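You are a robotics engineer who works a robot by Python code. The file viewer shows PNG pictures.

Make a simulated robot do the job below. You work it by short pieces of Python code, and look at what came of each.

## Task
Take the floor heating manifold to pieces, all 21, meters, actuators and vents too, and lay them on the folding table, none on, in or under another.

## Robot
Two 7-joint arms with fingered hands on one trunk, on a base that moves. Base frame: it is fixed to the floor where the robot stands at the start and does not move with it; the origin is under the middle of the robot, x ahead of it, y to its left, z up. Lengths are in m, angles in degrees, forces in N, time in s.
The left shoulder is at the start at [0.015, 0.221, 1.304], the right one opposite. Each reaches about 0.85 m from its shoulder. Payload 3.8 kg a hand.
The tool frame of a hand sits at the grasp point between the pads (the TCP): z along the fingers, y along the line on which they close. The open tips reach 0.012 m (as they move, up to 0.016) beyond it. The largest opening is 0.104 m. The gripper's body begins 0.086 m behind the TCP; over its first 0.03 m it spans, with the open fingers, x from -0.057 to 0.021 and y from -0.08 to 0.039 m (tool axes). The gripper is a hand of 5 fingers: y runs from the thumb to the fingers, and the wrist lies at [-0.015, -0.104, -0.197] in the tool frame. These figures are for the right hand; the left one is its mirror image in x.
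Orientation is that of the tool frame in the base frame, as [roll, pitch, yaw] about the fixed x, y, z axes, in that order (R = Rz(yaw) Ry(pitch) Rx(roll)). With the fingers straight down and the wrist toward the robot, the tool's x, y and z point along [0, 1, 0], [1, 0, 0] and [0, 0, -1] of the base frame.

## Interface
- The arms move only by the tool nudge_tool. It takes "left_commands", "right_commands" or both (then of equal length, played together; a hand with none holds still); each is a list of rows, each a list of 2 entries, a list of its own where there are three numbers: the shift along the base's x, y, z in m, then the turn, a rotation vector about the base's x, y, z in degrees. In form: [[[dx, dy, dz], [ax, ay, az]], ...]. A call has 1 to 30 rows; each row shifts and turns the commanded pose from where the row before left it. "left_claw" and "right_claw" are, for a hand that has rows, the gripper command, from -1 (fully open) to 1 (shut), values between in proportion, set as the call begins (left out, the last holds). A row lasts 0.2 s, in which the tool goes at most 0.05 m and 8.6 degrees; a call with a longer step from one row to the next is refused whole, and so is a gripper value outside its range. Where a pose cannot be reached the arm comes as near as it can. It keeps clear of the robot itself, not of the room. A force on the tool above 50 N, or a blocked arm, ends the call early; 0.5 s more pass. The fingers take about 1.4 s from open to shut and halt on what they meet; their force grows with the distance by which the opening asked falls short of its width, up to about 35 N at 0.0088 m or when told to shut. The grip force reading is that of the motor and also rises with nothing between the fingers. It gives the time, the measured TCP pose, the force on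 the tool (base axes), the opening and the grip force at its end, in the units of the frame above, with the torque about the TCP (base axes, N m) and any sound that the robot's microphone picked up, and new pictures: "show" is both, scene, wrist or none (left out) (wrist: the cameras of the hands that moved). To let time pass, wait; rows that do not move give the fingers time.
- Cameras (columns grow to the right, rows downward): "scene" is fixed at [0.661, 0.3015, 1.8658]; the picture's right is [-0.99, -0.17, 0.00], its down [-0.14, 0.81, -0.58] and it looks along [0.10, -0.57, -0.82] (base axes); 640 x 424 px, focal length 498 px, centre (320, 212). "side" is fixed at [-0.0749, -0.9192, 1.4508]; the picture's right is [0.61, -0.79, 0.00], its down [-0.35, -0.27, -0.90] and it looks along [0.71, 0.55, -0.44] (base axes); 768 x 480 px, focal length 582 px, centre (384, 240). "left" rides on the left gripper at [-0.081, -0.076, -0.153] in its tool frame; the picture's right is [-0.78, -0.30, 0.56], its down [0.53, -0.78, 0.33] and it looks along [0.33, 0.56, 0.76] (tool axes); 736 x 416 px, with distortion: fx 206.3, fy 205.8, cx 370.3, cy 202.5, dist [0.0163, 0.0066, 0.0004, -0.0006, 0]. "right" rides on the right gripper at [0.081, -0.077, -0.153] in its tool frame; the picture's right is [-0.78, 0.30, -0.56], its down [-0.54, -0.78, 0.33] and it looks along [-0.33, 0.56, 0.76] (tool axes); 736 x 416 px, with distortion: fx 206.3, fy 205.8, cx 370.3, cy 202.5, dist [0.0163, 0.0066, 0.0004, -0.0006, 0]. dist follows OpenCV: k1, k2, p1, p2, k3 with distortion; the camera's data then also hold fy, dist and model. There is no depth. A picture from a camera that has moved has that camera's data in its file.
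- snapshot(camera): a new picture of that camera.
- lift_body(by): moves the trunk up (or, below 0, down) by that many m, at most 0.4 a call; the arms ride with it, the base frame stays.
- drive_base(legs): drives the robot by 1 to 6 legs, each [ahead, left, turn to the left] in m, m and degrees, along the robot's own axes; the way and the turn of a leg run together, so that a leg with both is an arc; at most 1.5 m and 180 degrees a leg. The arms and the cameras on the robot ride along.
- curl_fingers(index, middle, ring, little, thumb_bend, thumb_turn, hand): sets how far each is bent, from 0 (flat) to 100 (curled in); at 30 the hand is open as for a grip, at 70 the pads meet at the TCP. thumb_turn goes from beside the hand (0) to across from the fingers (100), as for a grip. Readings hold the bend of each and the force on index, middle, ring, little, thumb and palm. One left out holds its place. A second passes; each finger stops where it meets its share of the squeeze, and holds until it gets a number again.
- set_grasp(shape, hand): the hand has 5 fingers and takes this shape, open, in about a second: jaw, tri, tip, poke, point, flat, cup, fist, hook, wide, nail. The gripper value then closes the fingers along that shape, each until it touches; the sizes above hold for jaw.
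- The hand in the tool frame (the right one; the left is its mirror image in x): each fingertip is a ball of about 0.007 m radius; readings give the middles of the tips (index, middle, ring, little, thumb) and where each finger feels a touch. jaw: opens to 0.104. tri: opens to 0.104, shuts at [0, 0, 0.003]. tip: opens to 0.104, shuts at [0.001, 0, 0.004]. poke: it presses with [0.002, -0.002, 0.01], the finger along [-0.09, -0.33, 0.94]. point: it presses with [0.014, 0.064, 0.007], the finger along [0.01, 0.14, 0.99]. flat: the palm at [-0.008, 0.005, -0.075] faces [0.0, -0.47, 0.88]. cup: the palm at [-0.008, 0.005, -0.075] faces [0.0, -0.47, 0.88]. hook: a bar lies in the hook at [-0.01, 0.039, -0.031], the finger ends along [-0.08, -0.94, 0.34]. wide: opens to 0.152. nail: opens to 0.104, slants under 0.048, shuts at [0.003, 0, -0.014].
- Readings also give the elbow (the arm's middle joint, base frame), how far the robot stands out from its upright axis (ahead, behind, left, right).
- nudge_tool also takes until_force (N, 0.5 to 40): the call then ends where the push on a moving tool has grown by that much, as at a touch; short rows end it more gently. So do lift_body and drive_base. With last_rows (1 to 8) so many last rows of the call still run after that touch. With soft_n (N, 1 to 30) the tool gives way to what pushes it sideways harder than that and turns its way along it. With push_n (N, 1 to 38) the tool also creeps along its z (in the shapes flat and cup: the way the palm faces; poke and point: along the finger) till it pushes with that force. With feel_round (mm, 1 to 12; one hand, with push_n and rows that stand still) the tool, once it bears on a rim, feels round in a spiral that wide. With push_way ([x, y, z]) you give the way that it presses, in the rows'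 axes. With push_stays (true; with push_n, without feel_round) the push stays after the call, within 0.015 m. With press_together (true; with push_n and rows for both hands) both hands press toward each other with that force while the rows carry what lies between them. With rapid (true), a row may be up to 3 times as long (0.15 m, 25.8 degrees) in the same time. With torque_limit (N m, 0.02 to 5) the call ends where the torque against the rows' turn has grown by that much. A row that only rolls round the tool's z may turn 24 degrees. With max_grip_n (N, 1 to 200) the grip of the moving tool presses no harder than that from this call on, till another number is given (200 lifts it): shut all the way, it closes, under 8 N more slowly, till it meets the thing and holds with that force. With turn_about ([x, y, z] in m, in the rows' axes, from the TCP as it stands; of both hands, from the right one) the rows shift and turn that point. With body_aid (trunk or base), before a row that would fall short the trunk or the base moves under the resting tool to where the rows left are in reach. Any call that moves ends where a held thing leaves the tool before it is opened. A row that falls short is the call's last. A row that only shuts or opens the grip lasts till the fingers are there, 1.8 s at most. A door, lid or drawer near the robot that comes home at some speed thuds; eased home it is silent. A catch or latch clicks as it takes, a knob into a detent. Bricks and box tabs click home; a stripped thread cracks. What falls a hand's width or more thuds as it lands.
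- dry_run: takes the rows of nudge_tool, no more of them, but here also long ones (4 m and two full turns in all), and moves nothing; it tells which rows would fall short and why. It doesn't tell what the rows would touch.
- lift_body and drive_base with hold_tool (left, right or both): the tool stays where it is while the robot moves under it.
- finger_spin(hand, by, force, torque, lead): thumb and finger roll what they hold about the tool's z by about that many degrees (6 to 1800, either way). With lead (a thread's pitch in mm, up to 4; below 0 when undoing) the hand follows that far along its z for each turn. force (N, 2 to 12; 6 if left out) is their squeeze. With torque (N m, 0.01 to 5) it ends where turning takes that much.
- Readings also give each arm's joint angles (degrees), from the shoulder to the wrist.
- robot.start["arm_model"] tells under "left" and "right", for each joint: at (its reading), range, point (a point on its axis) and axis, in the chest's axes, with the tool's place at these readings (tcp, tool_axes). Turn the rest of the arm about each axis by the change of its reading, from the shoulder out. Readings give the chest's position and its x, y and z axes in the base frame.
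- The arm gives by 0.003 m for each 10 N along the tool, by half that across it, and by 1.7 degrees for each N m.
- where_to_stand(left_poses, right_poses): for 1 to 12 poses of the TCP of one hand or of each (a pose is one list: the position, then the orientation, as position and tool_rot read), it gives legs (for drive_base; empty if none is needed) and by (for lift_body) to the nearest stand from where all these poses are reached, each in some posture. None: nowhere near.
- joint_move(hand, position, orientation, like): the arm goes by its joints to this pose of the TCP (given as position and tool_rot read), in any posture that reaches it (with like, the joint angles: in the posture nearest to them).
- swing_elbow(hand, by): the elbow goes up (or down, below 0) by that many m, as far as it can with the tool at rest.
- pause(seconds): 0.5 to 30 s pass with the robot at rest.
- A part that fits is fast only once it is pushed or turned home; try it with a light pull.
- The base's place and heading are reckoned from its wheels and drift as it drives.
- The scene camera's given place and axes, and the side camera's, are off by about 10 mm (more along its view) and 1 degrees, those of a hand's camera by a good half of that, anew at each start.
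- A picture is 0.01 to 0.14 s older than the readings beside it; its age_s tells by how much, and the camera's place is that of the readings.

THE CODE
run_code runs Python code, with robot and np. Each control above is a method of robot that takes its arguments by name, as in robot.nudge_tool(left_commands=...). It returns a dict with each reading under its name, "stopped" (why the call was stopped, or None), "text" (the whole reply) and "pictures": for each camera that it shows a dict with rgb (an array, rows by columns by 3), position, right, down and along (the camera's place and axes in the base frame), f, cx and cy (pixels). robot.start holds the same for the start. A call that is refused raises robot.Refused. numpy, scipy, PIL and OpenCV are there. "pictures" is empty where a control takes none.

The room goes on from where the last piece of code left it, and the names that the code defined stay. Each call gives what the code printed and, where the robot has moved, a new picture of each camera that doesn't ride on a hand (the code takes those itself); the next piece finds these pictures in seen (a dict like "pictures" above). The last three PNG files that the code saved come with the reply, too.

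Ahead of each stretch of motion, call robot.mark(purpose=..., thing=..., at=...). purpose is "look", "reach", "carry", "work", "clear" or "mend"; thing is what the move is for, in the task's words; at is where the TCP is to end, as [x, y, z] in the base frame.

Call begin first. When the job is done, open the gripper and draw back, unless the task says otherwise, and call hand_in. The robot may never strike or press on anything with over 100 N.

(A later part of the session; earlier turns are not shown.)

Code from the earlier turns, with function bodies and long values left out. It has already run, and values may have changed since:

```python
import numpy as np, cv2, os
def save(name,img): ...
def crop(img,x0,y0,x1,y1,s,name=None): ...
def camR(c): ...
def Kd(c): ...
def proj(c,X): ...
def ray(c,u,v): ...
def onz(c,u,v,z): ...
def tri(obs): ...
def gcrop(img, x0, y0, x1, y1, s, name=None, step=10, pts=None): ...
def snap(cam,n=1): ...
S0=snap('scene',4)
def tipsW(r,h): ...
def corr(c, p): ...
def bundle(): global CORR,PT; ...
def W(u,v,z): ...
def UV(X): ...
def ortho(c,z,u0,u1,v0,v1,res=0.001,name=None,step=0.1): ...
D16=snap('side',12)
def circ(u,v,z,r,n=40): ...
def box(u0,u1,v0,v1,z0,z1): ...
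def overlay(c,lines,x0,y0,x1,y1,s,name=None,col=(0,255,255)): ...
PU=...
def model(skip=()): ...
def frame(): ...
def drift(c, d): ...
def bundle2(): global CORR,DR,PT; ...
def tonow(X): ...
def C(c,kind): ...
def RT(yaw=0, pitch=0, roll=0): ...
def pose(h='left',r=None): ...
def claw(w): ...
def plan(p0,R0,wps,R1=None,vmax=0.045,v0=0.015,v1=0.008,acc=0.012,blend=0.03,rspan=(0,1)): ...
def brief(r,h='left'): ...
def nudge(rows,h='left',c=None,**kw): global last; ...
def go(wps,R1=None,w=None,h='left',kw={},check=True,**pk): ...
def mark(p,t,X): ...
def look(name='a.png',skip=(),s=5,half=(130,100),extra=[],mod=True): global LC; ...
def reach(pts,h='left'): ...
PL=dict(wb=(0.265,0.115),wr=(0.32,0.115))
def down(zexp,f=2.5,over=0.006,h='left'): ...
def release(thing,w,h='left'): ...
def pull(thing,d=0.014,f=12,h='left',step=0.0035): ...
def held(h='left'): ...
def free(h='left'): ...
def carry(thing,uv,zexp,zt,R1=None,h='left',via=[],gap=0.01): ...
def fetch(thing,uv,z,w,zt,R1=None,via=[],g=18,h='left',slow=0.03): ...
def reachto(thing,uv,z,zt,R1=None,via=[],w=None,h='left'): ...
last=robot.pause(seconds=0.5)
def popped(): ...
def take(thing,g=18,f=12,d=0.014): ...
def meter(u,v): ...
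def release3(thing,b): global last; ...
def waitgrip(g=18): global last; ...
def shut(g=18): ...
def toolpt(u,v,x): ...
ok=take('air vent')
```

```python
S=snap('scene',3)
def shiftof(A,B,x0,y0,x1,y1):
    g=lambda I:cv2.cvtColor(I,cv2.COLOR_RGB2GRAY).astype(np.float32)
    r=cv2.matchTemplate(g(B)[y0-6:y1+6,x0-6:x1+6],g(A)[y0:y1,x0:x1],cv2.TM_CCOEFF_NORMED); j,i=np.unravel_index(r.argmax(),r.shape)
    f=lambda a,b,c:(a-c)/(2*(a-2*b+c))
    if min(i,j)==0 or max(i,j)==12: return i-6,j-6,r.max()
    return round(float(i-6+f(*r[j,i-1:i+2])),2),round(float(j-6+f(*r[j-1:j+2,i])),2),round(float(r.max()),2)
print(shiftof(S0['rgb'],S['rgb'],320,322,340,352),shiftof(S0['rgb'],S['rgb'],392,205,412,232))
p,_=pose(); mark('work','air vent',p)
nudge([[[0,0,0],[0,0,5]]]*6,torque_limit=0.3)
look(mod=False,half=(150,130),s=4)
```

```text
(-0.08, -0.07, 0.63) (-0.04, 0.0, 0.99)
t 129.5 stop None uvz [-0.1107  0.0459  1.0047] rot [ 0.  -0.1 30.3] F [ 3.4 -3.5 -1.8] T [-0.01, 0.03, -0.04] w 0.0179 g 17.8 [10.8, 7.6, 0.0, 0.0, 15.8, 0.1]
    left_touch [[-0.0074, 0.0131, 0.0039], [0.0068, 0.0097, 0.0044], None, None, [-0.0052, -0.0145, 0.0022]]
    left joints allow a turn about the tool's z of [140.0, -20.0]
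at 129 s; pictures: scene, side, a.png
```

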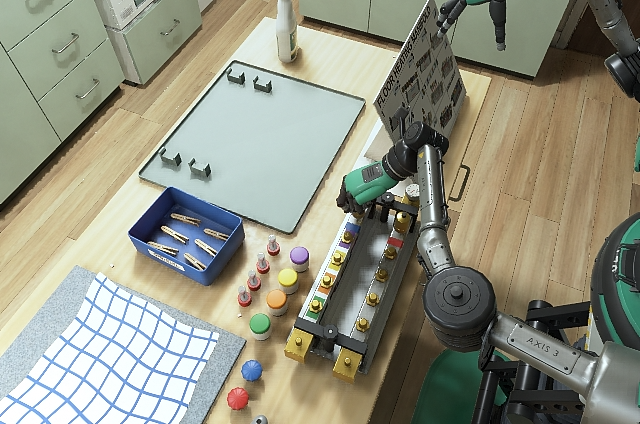

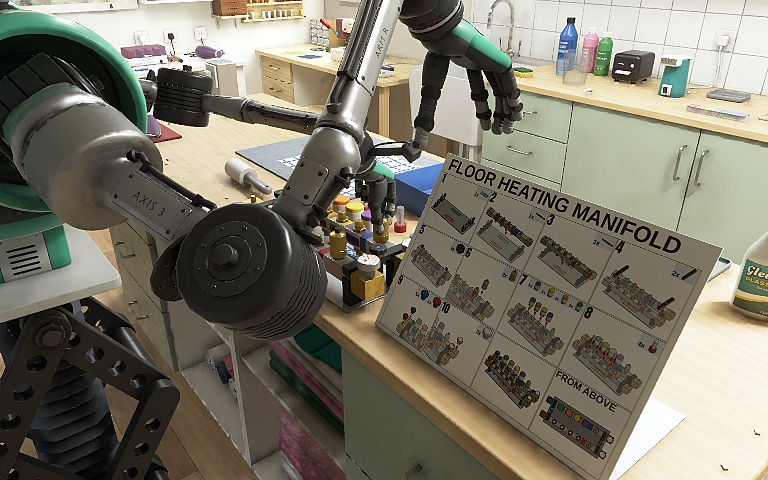

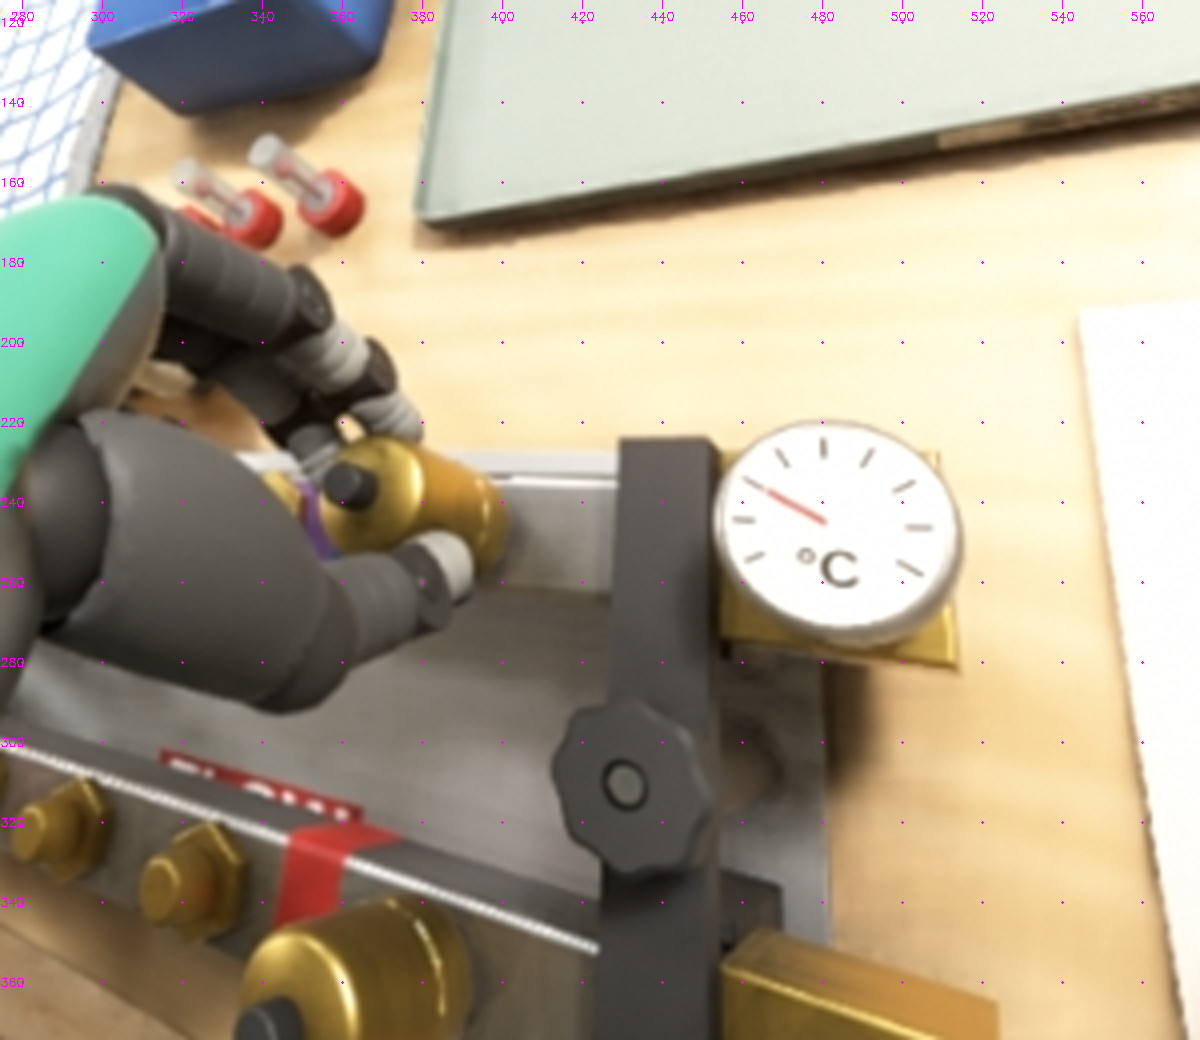

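```python
mark('reach','air vent',W(*PU['vr'],1.005))
last=robot.set_grasp(shape='tip',hand='left'); brief(last); print(last['left_fingertips'])
go([W(*PU['vr'],1.005)],RT(-5),w=0.04)
print(last['left_fingertips'])
look(skip=('wb','wr','m1','m2','m3','m4','ag','ao','ay','ap'),half=(100,80),s=6,name='b.png')
mark('work','air vent',W(*PU['vr'],1.01))
last=robot.finger_spin(hand='left',by=-360,lead=-2.5,force=8); print(last['text'])
look(skip=('wb','wr','m1','m2','m3','m4','ag','ao','ay','ap'),half=(100,80),s=6)
```

```text
t 130.4 stop None uvz [-0.116   0.0471  1.0076] rot [-0.1 -0.2 30.2] F [-0.2 -0.1  0.1] T [0.0, 0.0, 0.0] w 0.0949 g 0.0 [0.1, 0.0, 0.0, 0.1, 0.0, 0.0]
[[-0.001, 0.0553, 0.0041], [0.009, -0.0041, -0.0442], [0.0254, -0.0081, -0.0568], [0.0363, -0.0083, -0.0637], [-0.0001, -0.055, 0.0029]]
t 132.1 stop None uvz [-0.1115  0.048   1.0022] rot [-0.2 -0.3 -5. ] F [-0.1 -0.8  0. ] T [-0.01, -0.01, -0.02] w 0.0373 g 0.1 [0.0, 0.1, 0.0, 0.0, 0.0, 0.0]
    left joints allow a turn about the tool's z of [110.0, -60.0]
[[-0.0002, 0.0262, 0.0042], [0.0092, -0.0043, -0.0465], [0.0253, -0.0071, -0.0556], [0.0362, -0.0079, -0.0619], [-0.0004, -0.0262, 0.0036]]
t: 181.4
left_position: [0.6888, -0.324, 1.0047]
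left_tool_rot: [179.8, 0.8, 72.1]
left_ft_force: [0.0, 0.8, -0.1]
left_mean force: [-0.09, 0.12, 0.05]
left_torque: [0.01, 0.03, -0.02]
left_gripper_width: 0.0322
left_finger_force: 0.0
left_shape: tip
left_bend: [57.0, 93.0, 95.0, 97.0, 58.0, 100.0]
left_finger forces: [0.0, 0.1, 0.0, 0.0, 0.0, 0.0]
left_fingertips: [[-0.0002, 0.024, 0.0039], [0.0092, -0.0043, -0.0465], [0.0253, -0.0071, -0.0556], [0.0365, -0.0084, -0.063], [0.0003, -0.0252, 0.0037]]
left_joint angles: [64.7, 4.3, -75.5, 79.3, 28.2, -80.1, 67.2]
left_elbow: [0.5323, 0.0514, 1.1803]
right_position: [0.5184, -0.5748, 1.257]
right_tool_rot: [180.0, 0.0, 76.4]
right_ft_force: [-0.2, -0.4, 0.3]
right_mean force: [-0.03, -0.05, -0.09]
right_torque: [0.0, -0.04, -0.01]
right_gripper_width: 0.1035
right_finger_force: 0.0
right_shape: jaw
right_bend: [30.0, 30.0, 30.0, 30.0, 30.0, 97.0]
right_finger forces: [0.0, 0.0, 0.0, 0.0, 0.0, 0.0]
right_fingertips: [[0.0064, 0.0579, 0.0038], [-0.0106, 0.059, 0.0037], [-0.0289, 0.0586, -0.0003], [-0.0428, 0.0563, -0.0185], [0.0001, -0.0588, 0.0024]]
right_joint angles: [28.7, 66.5, 12.2, 116.2, 69.7, -101.7, 19.6]
right_elbow: [0.1847, -0.5945, 1.2225]
trunk travel left (down, up): [-0.376, 0.081]
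robot x, y, heading: [0.205, -0.0925, -13.7]
stands out: [0.568, 0.359, 0.332, 0.565]
chest position: [0.1863, -0.0886, 1.3063]
chest axes: [[0.9717, -0.2356, -0.0188], [0.2356, 0.9718, 0.0001], [0.0182, -0.0046, 0.9998]]
fingers rolled: -360.0
strokes: 5
at 181 s; pictures: scene, side, b.png, a.png
```

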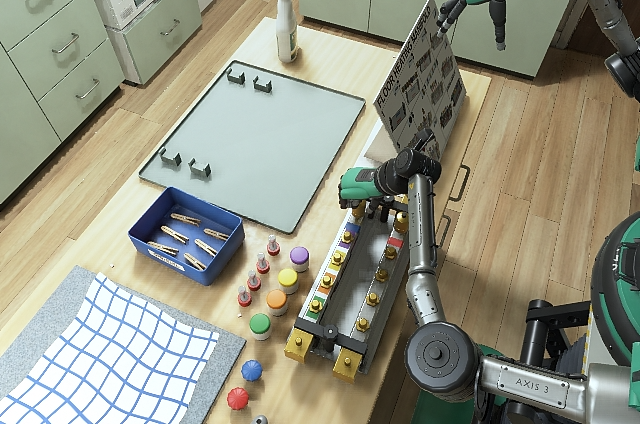

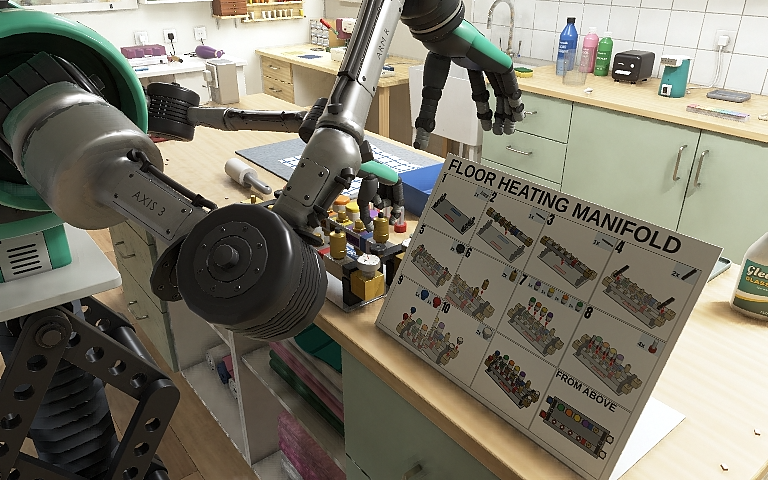

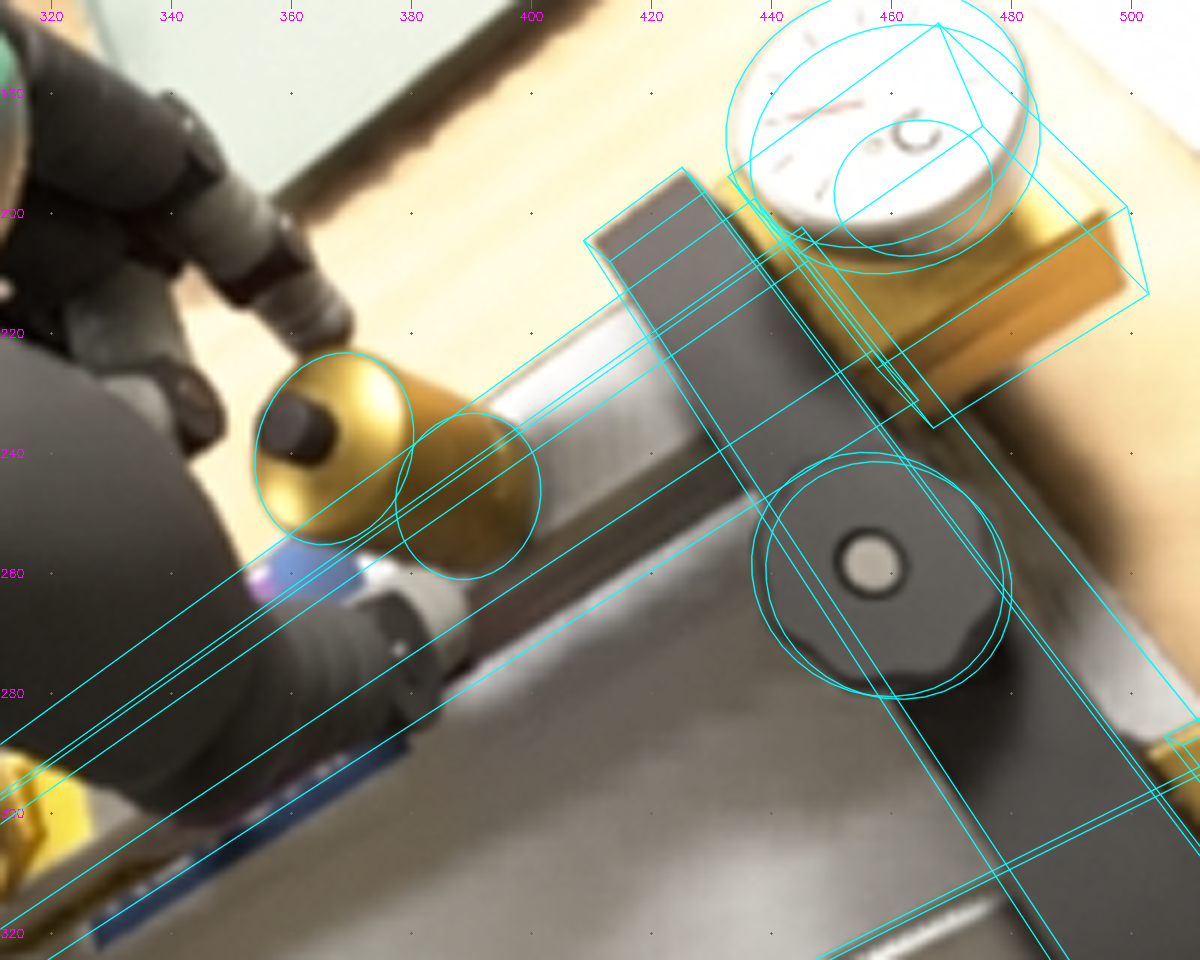

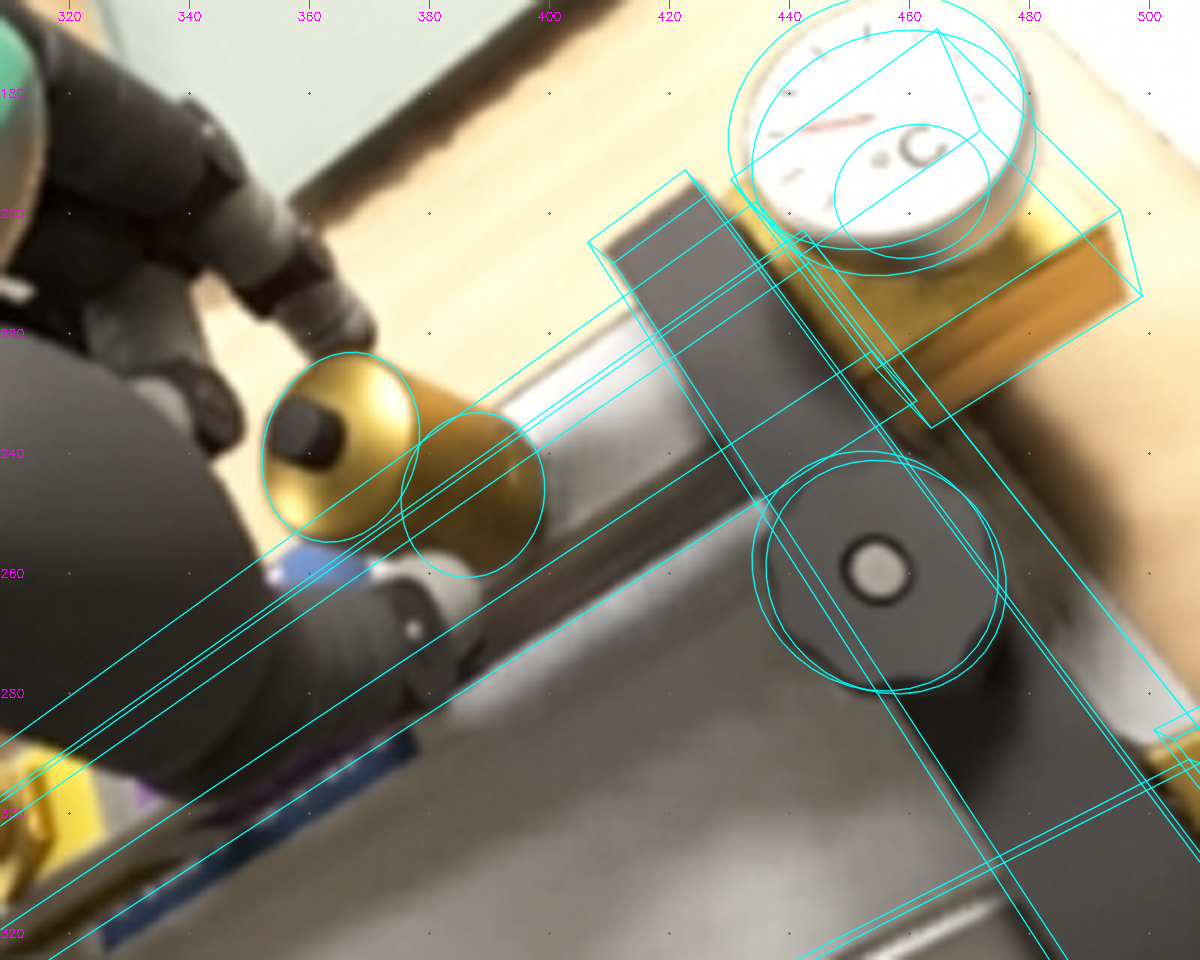

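```python
D=snap('side',6)
print(shiftof(D16['rgb'],D['rgb'],374,228,387,243),shiftof(D16['rgb'],D['rgb'],328,228,347,258))
save('a.png',np.hstack([gcrop(D16['rgb'],360,200,400,255,16),gcrop(D['rgb'],360,200,400,255,16)]))
```

```text
(0.12, -0.96, 0.91) (-0.0, 0.02, 0.94)
at 181 s; pictures: a.png
```

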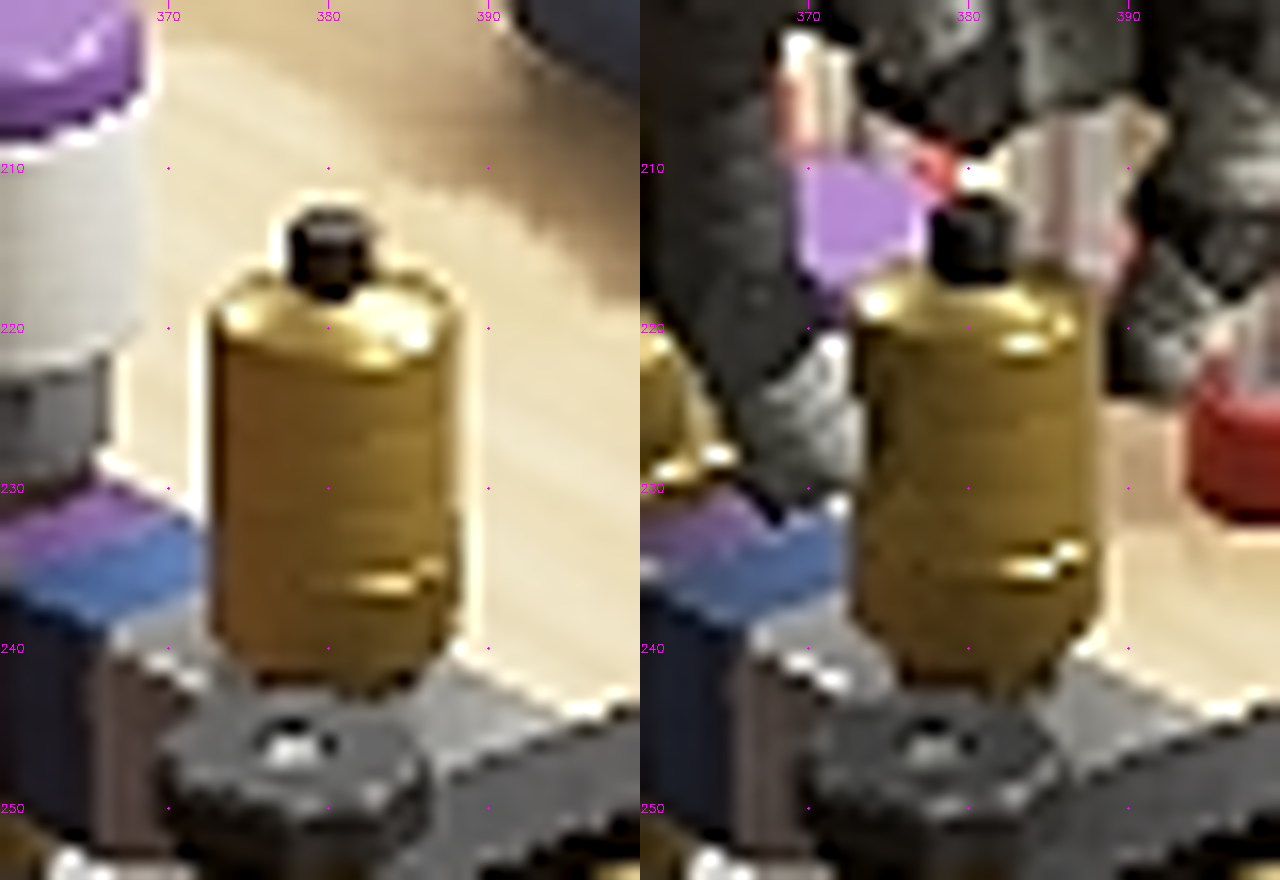

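```python
def spin(by=-1440,lead=-2,force=8,**kw):
    global last
    last=robot.finger_spin(hand='left',by=by,lead=lead,force=force,**kw); brief(last); print(last['left_fingertips'])
spin()
D=snap('side',4); gcrop(D['rgb'],360,190,400,255,16,'b.png')
look(mod=False,half=(100,80),s=6)
```

```text
t 252.7 stop None uvz [-0.1128  0.0464  1.0075] rot [-1.5 -0.  35.2] F [ 0.2 -0.3 -0.5] T [0.01, 0.01, 0.01] w 0.033 g 0.1 [0.0, 0.0, 0.2, 0.0, 0.0, 0.0]
    left_mean force [-0.01, -0.01, -0.09]
    right_mean force [-0.04, -0.04, -0.04]
    fingers rolled -580.0
    strokes 7
[[-0.0002, 0.024, 0.0039], [0.0101, -0.004, -0.0477], [0.0253, -0.0071, -0.0556], [0.0366, -0.0082, -0.0618], [0.0003, -0.0252, 0.0037]]
at 253 s; pictures: scene, side, b.png, a.png
```

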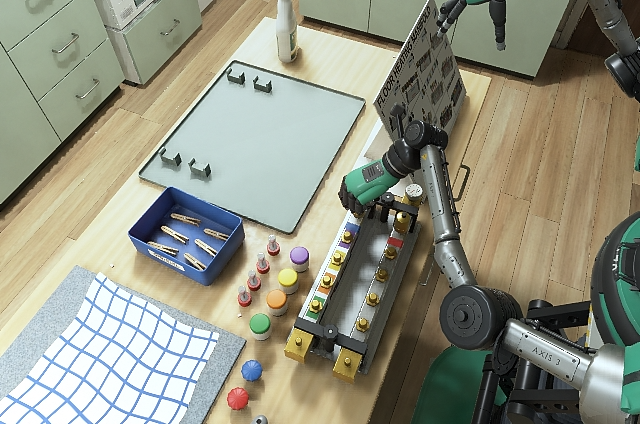

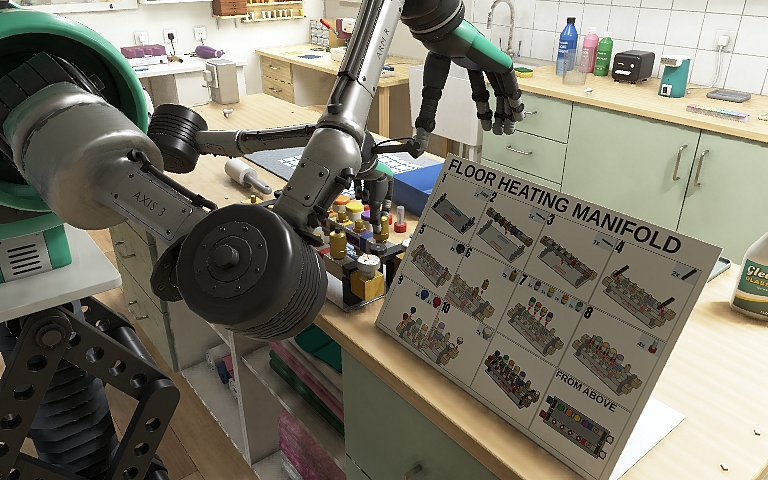

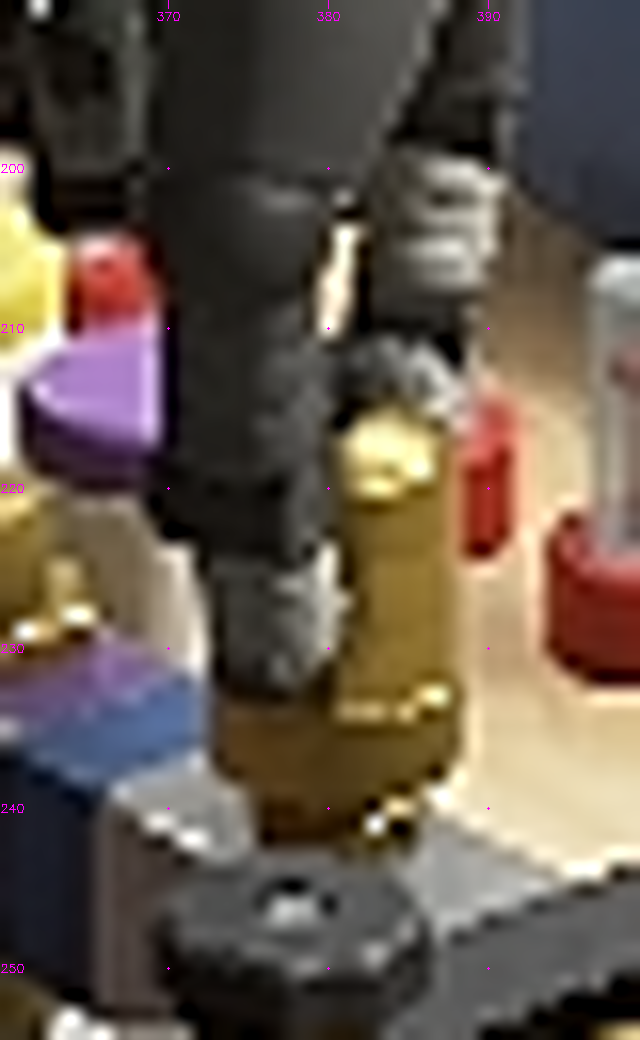

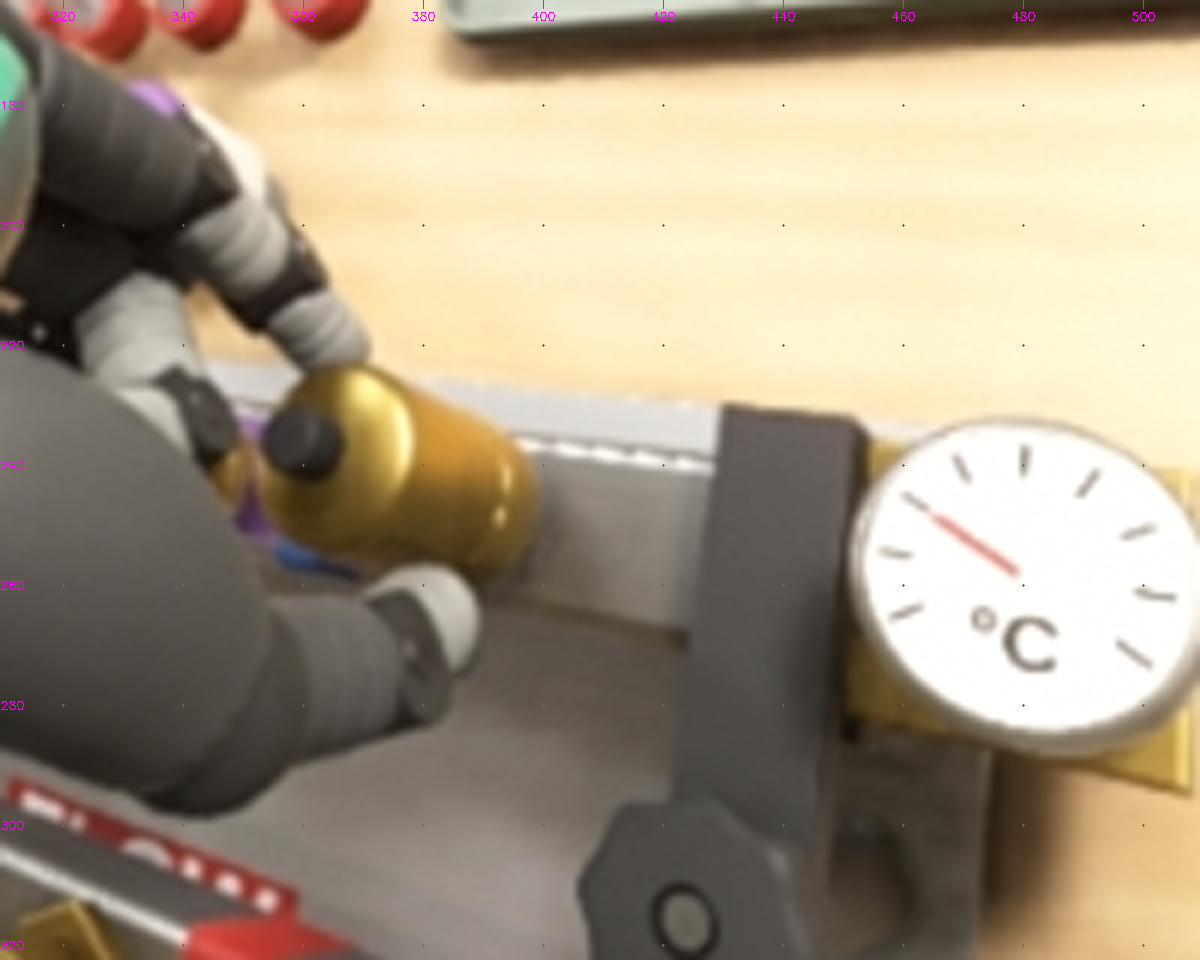

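```python
print(last['text'][-300:])
p,_=pose()
go([W(*PU['vr'],p[2])],RT(-15))
spin()
D=snap('side',4); gcrop(D['rgb'],360,190,400,255,16,'b.png')
look(mod=False,half=(100,80),s=6)
```

```text
trunk travel left (down, up): [-0.375, 0.081]
robot x, y, heading: [0.205, -0.0925, -13.7]
stands out: [0.565, 0.359, 0.332, 0.565]
chest position: [0.1863, -0.0887, 1.306]
chest axes: [[0.9717, -0.2356, -0.0189], [0.2356, 0.9718, 0.0002], [0.0183, -0.0046, 0.9998]]
fingers rolled: -580.0
strokes: 7
t 254.7 stop None uvz [-0.1142  0.0478  1.0085] rot [ -0.1  -0.1 -14.9] F [-0.1 -0.5  0.3] T [0.01, 0.01, 0.01] w 0.033 g 0.0 [0.0, 0.0, 0.0, 0.1, 0.0, 0.0]
    left joints allow a turn about the tool's z of [100.0, -70.0]
t 324.3 stop it has come off its thread and is still held uvz [-0.1128  0.0475  1.0177] rot [-1.  -0.2 35.4] F [ 0.5  0.1 -1.4] T [-0.02, 0.01, 0.02] w 0.0206 g 7.6 [7.6, 0.1, 0.0, 0.1, 7.6, 0.0]
    left_touch [[0.0009, 0.0122, 0.0039], None, None, None, [0.0003, -0.0139, 0.003]]
    fingers rolled -590.0
    strokes 7
[[0.0006, 0.0183, 0.0042], [0.0081, -0.0019, -0.0593], [0.0247, -0.0052, -0.0649], [0.0369, -0.0064, -0.0698], [-0.0003, -0.0202, 0.0027]]
at 324 s; pictures: scene, side, b.png, a.png
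```

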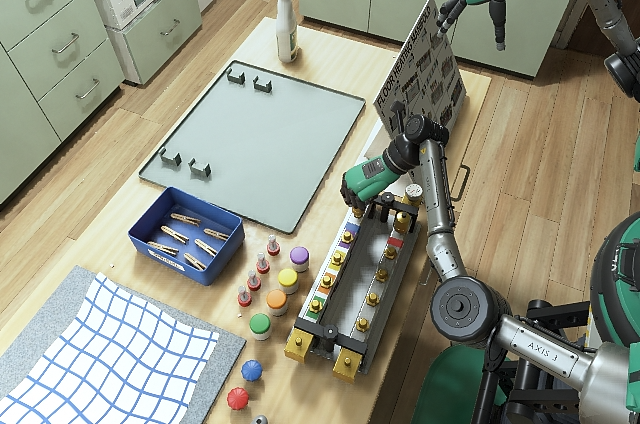

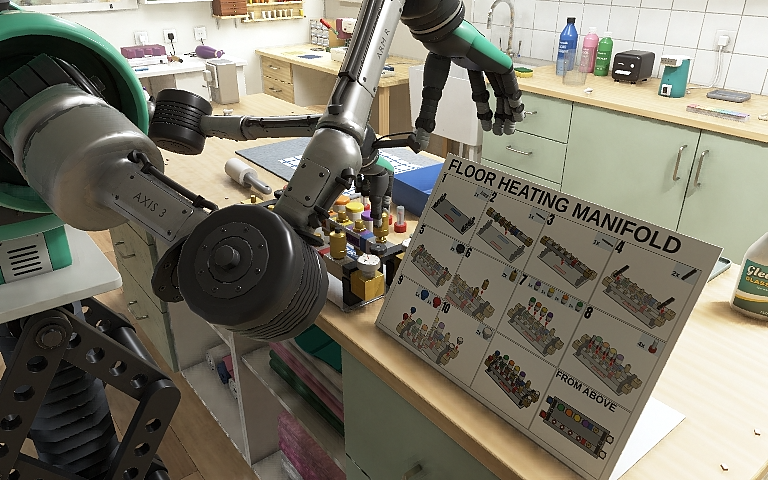

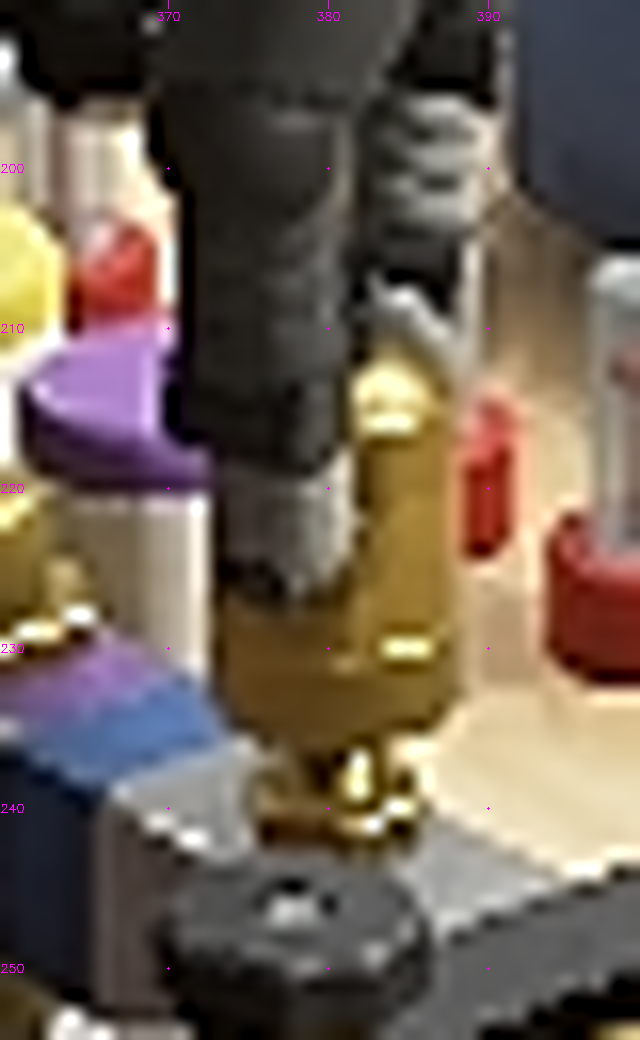

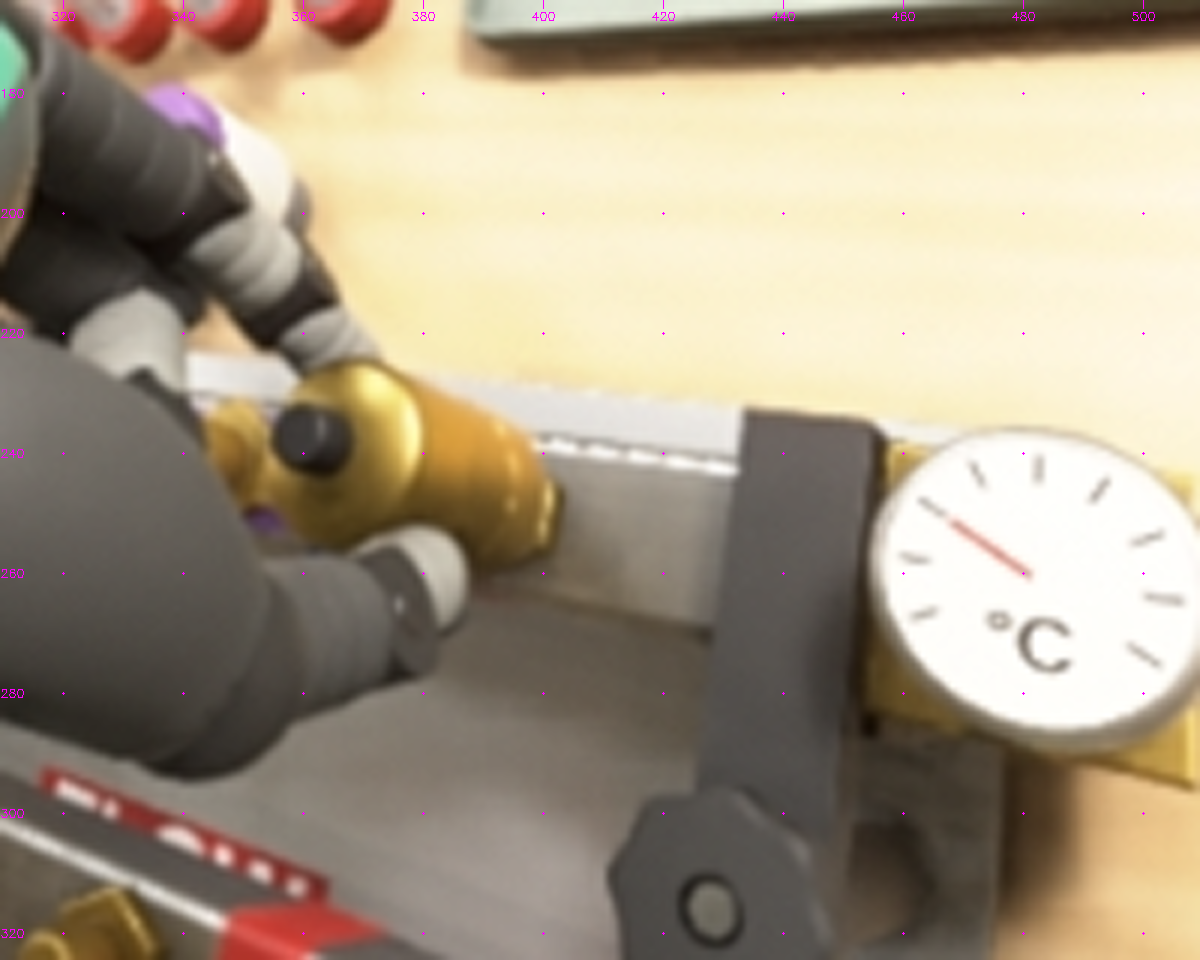

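```python
PL.update(vr=(-0.032,0.13),vf=(-0.078,0.13))
p,_=pose(); mark('carry','air vent',W(*PL['vr'],0.936))
go([np.r_[p[:2],1.06],W(*PL['vr'],1.06),W(*PL['vr'],0.96)],RT(),blend=0.03,rspan=(0.1,0.7),v0=0.008)
look(mod=False,half=(150,130),s=4,name='b.png')
D=snap('side',4); gcrop(D['rgb'],350,180,430,260,12,'c.png')
```

```text
t 326.4 stop None uvz [-0.0331  0.1301  0.959 ] rot [ 0.1  0.2 -0. ] F [ 0.2 -0.9 -0.6] T [0.0, 0.0, 0.03] w 0.0201 g 18.0 [16.9, 0.0, 0.1, 0.0, 16.9, 0.1]
    left_touch [[0.0002, 0.0132, 0.0039], None, None, None, [-0.0002, -0.0148, 0.0028]]
    left joints allow a turn about the tool's z of [80.0, -50.0]
at 326 s; pictures: scene, side, b.png, c.png
```

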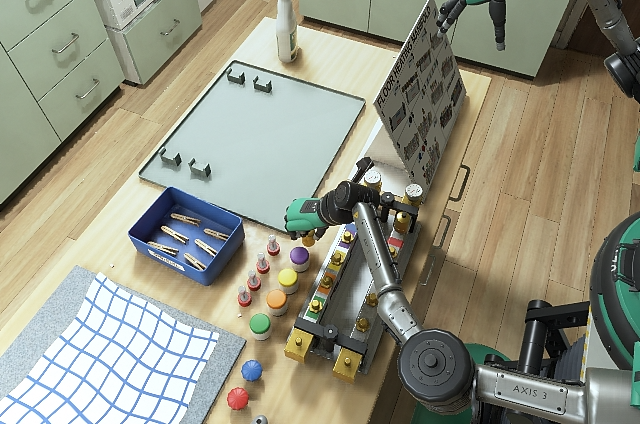

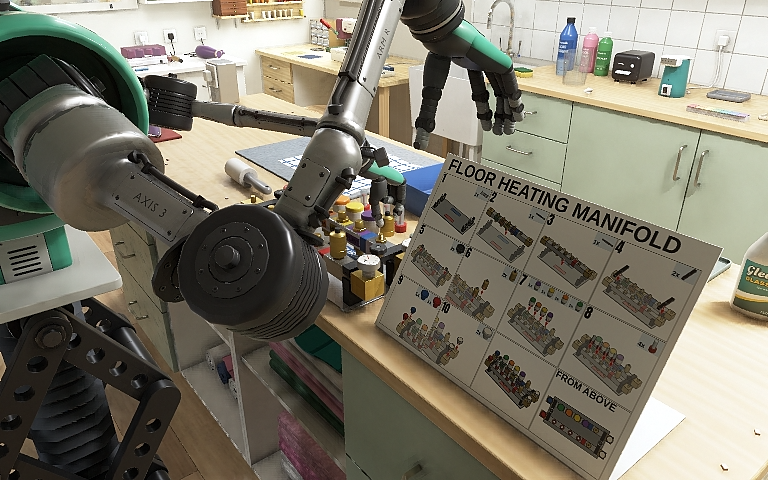

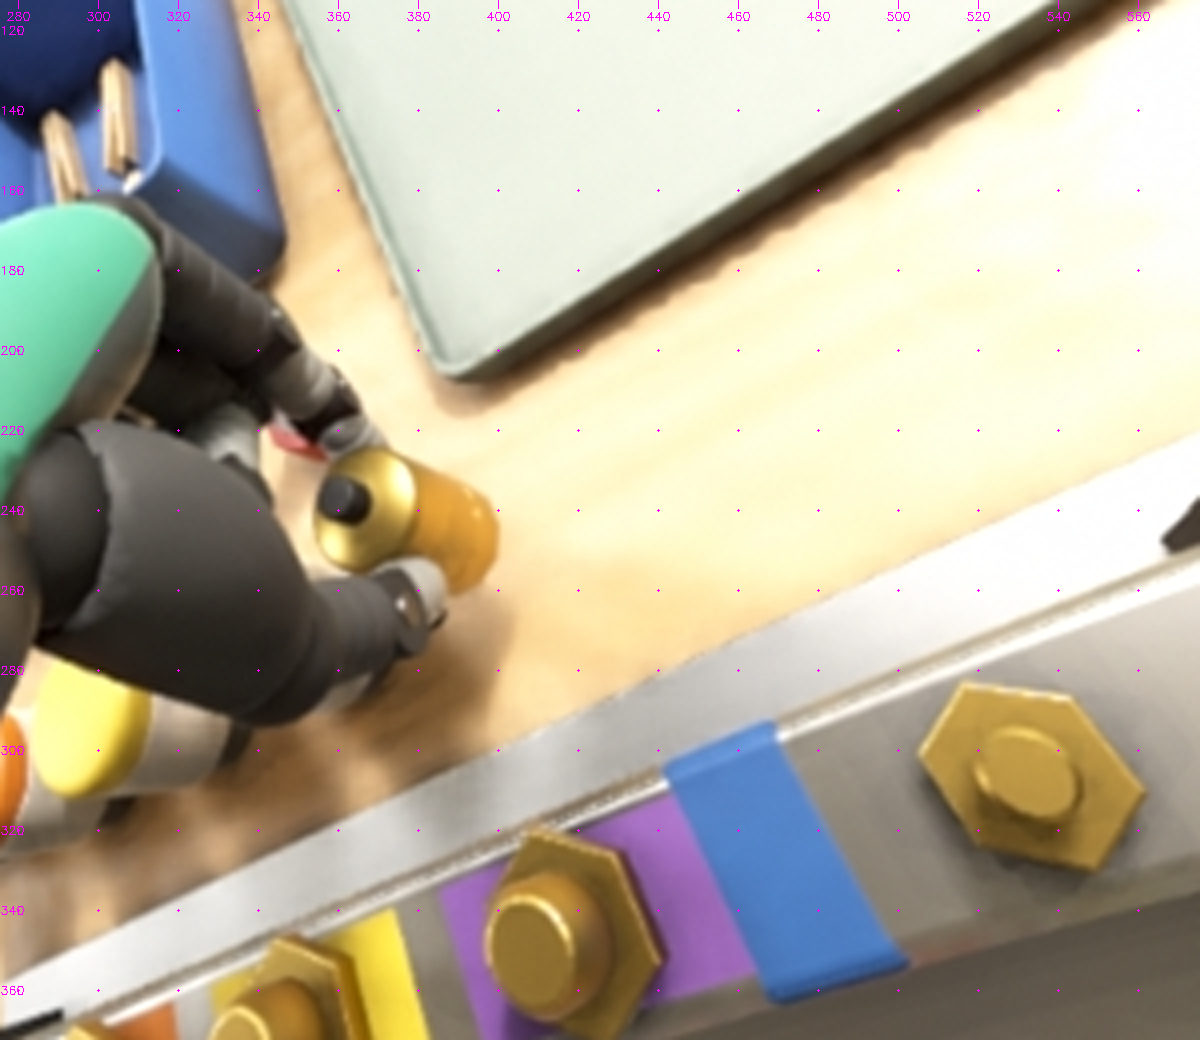

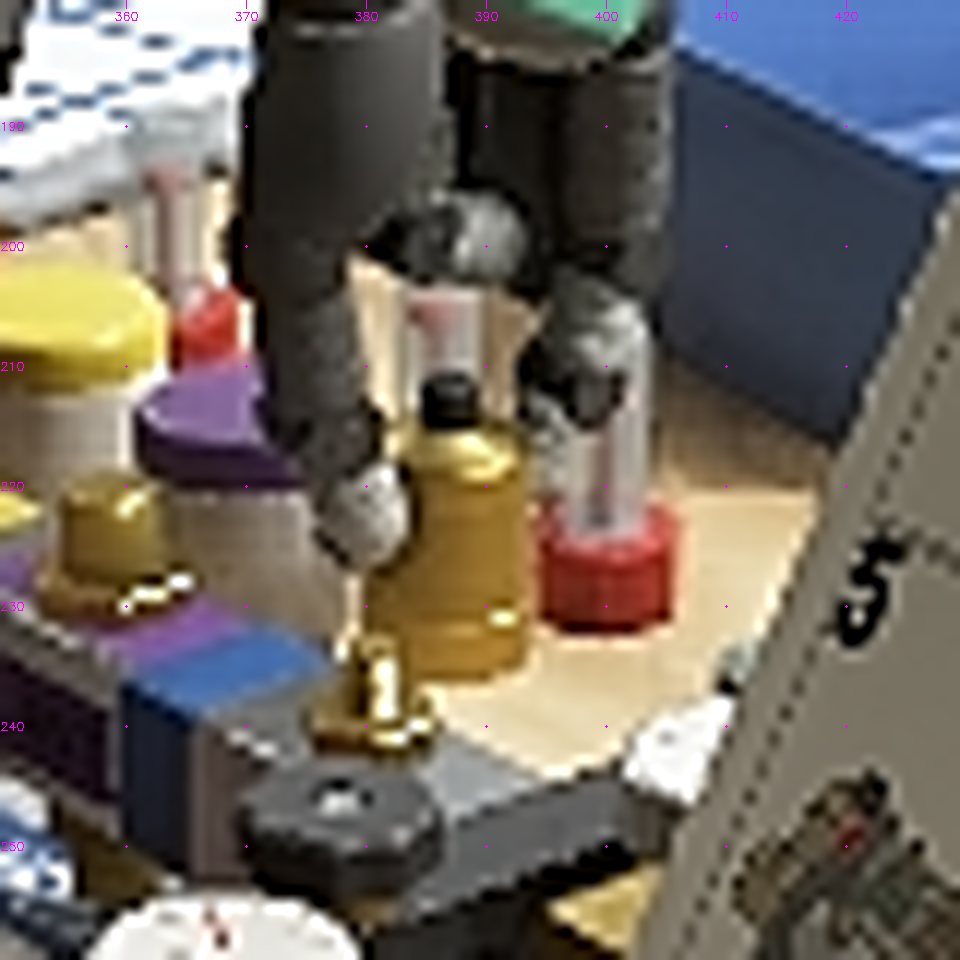

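```python
down(0.935)
assert last['stopped']
release('air vent',0.042)
reachto('air vent',PU['vf'],1.003,1.06)
look(skip=('wb','wr','m1','m2','m3','m4','ag','ao','ay','ap','vr'),half=(150,130),s=4,name='b.png')
```

```text
t 328.8 stop stopped in row 8 (left hand): the force on the tool changed by as much as was asked; the commanded pose now lies on the row's line, as far along as the tool got uvz [-0.0326  0.1293  0.9335] rot [ 0.1  0.2 -0. ] F [ 0.2  0.5 -0.7] T [0.01, -0.03, 0.0] w 0.02 g 18.3 [17.2, 0.0, 0.0, 0.0, 17.2, 0.0]
    left_touch [[0.0002, 0.0132, 0.0039], None, None, None, [0.0002, -0.0149, 0.0026]]
    left joints allow a turn about the tool's z of [70.0, -40.0]
    stopped in row 8 (left hand) the force on the tool changed by as much as was asked; the commanded pose now lies on the row's line, as far along as the tool got
t 330.5 stop None uvz [-0.0326  0.1293  0.9337] rot [ 0.1  0.1 -0. ] F [ 0.  -0.3  0.7] T [0.0, -0.02, -0.01] w 0.0404 g 0.0 [0.0, 0.1, 0.0, 0.0, 0.0, 0.0]
    left_mean force [0.19, -0.02, 0.03]
    right_mean force [0.01, -0.03, 0.0]
    left joints allow a turn about the tool's z of [70.0, -40.0]
t 333.3 stop None uvz [-0.1133 -0.0485  1.004 ] rot [ 0.2  0.1 -0. ] F [ 0.1 -0.1 -0.2] T [-0.06, 0.05, 0.01] w 0.041 g 0.1 [0.1, 0.1, 0.0, 0.0, 0.1, 0.0]
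    left joints allow a turn about the tool's z of [170.0, -80.0]
at 333 s; pictures: scene, side, b.png
```

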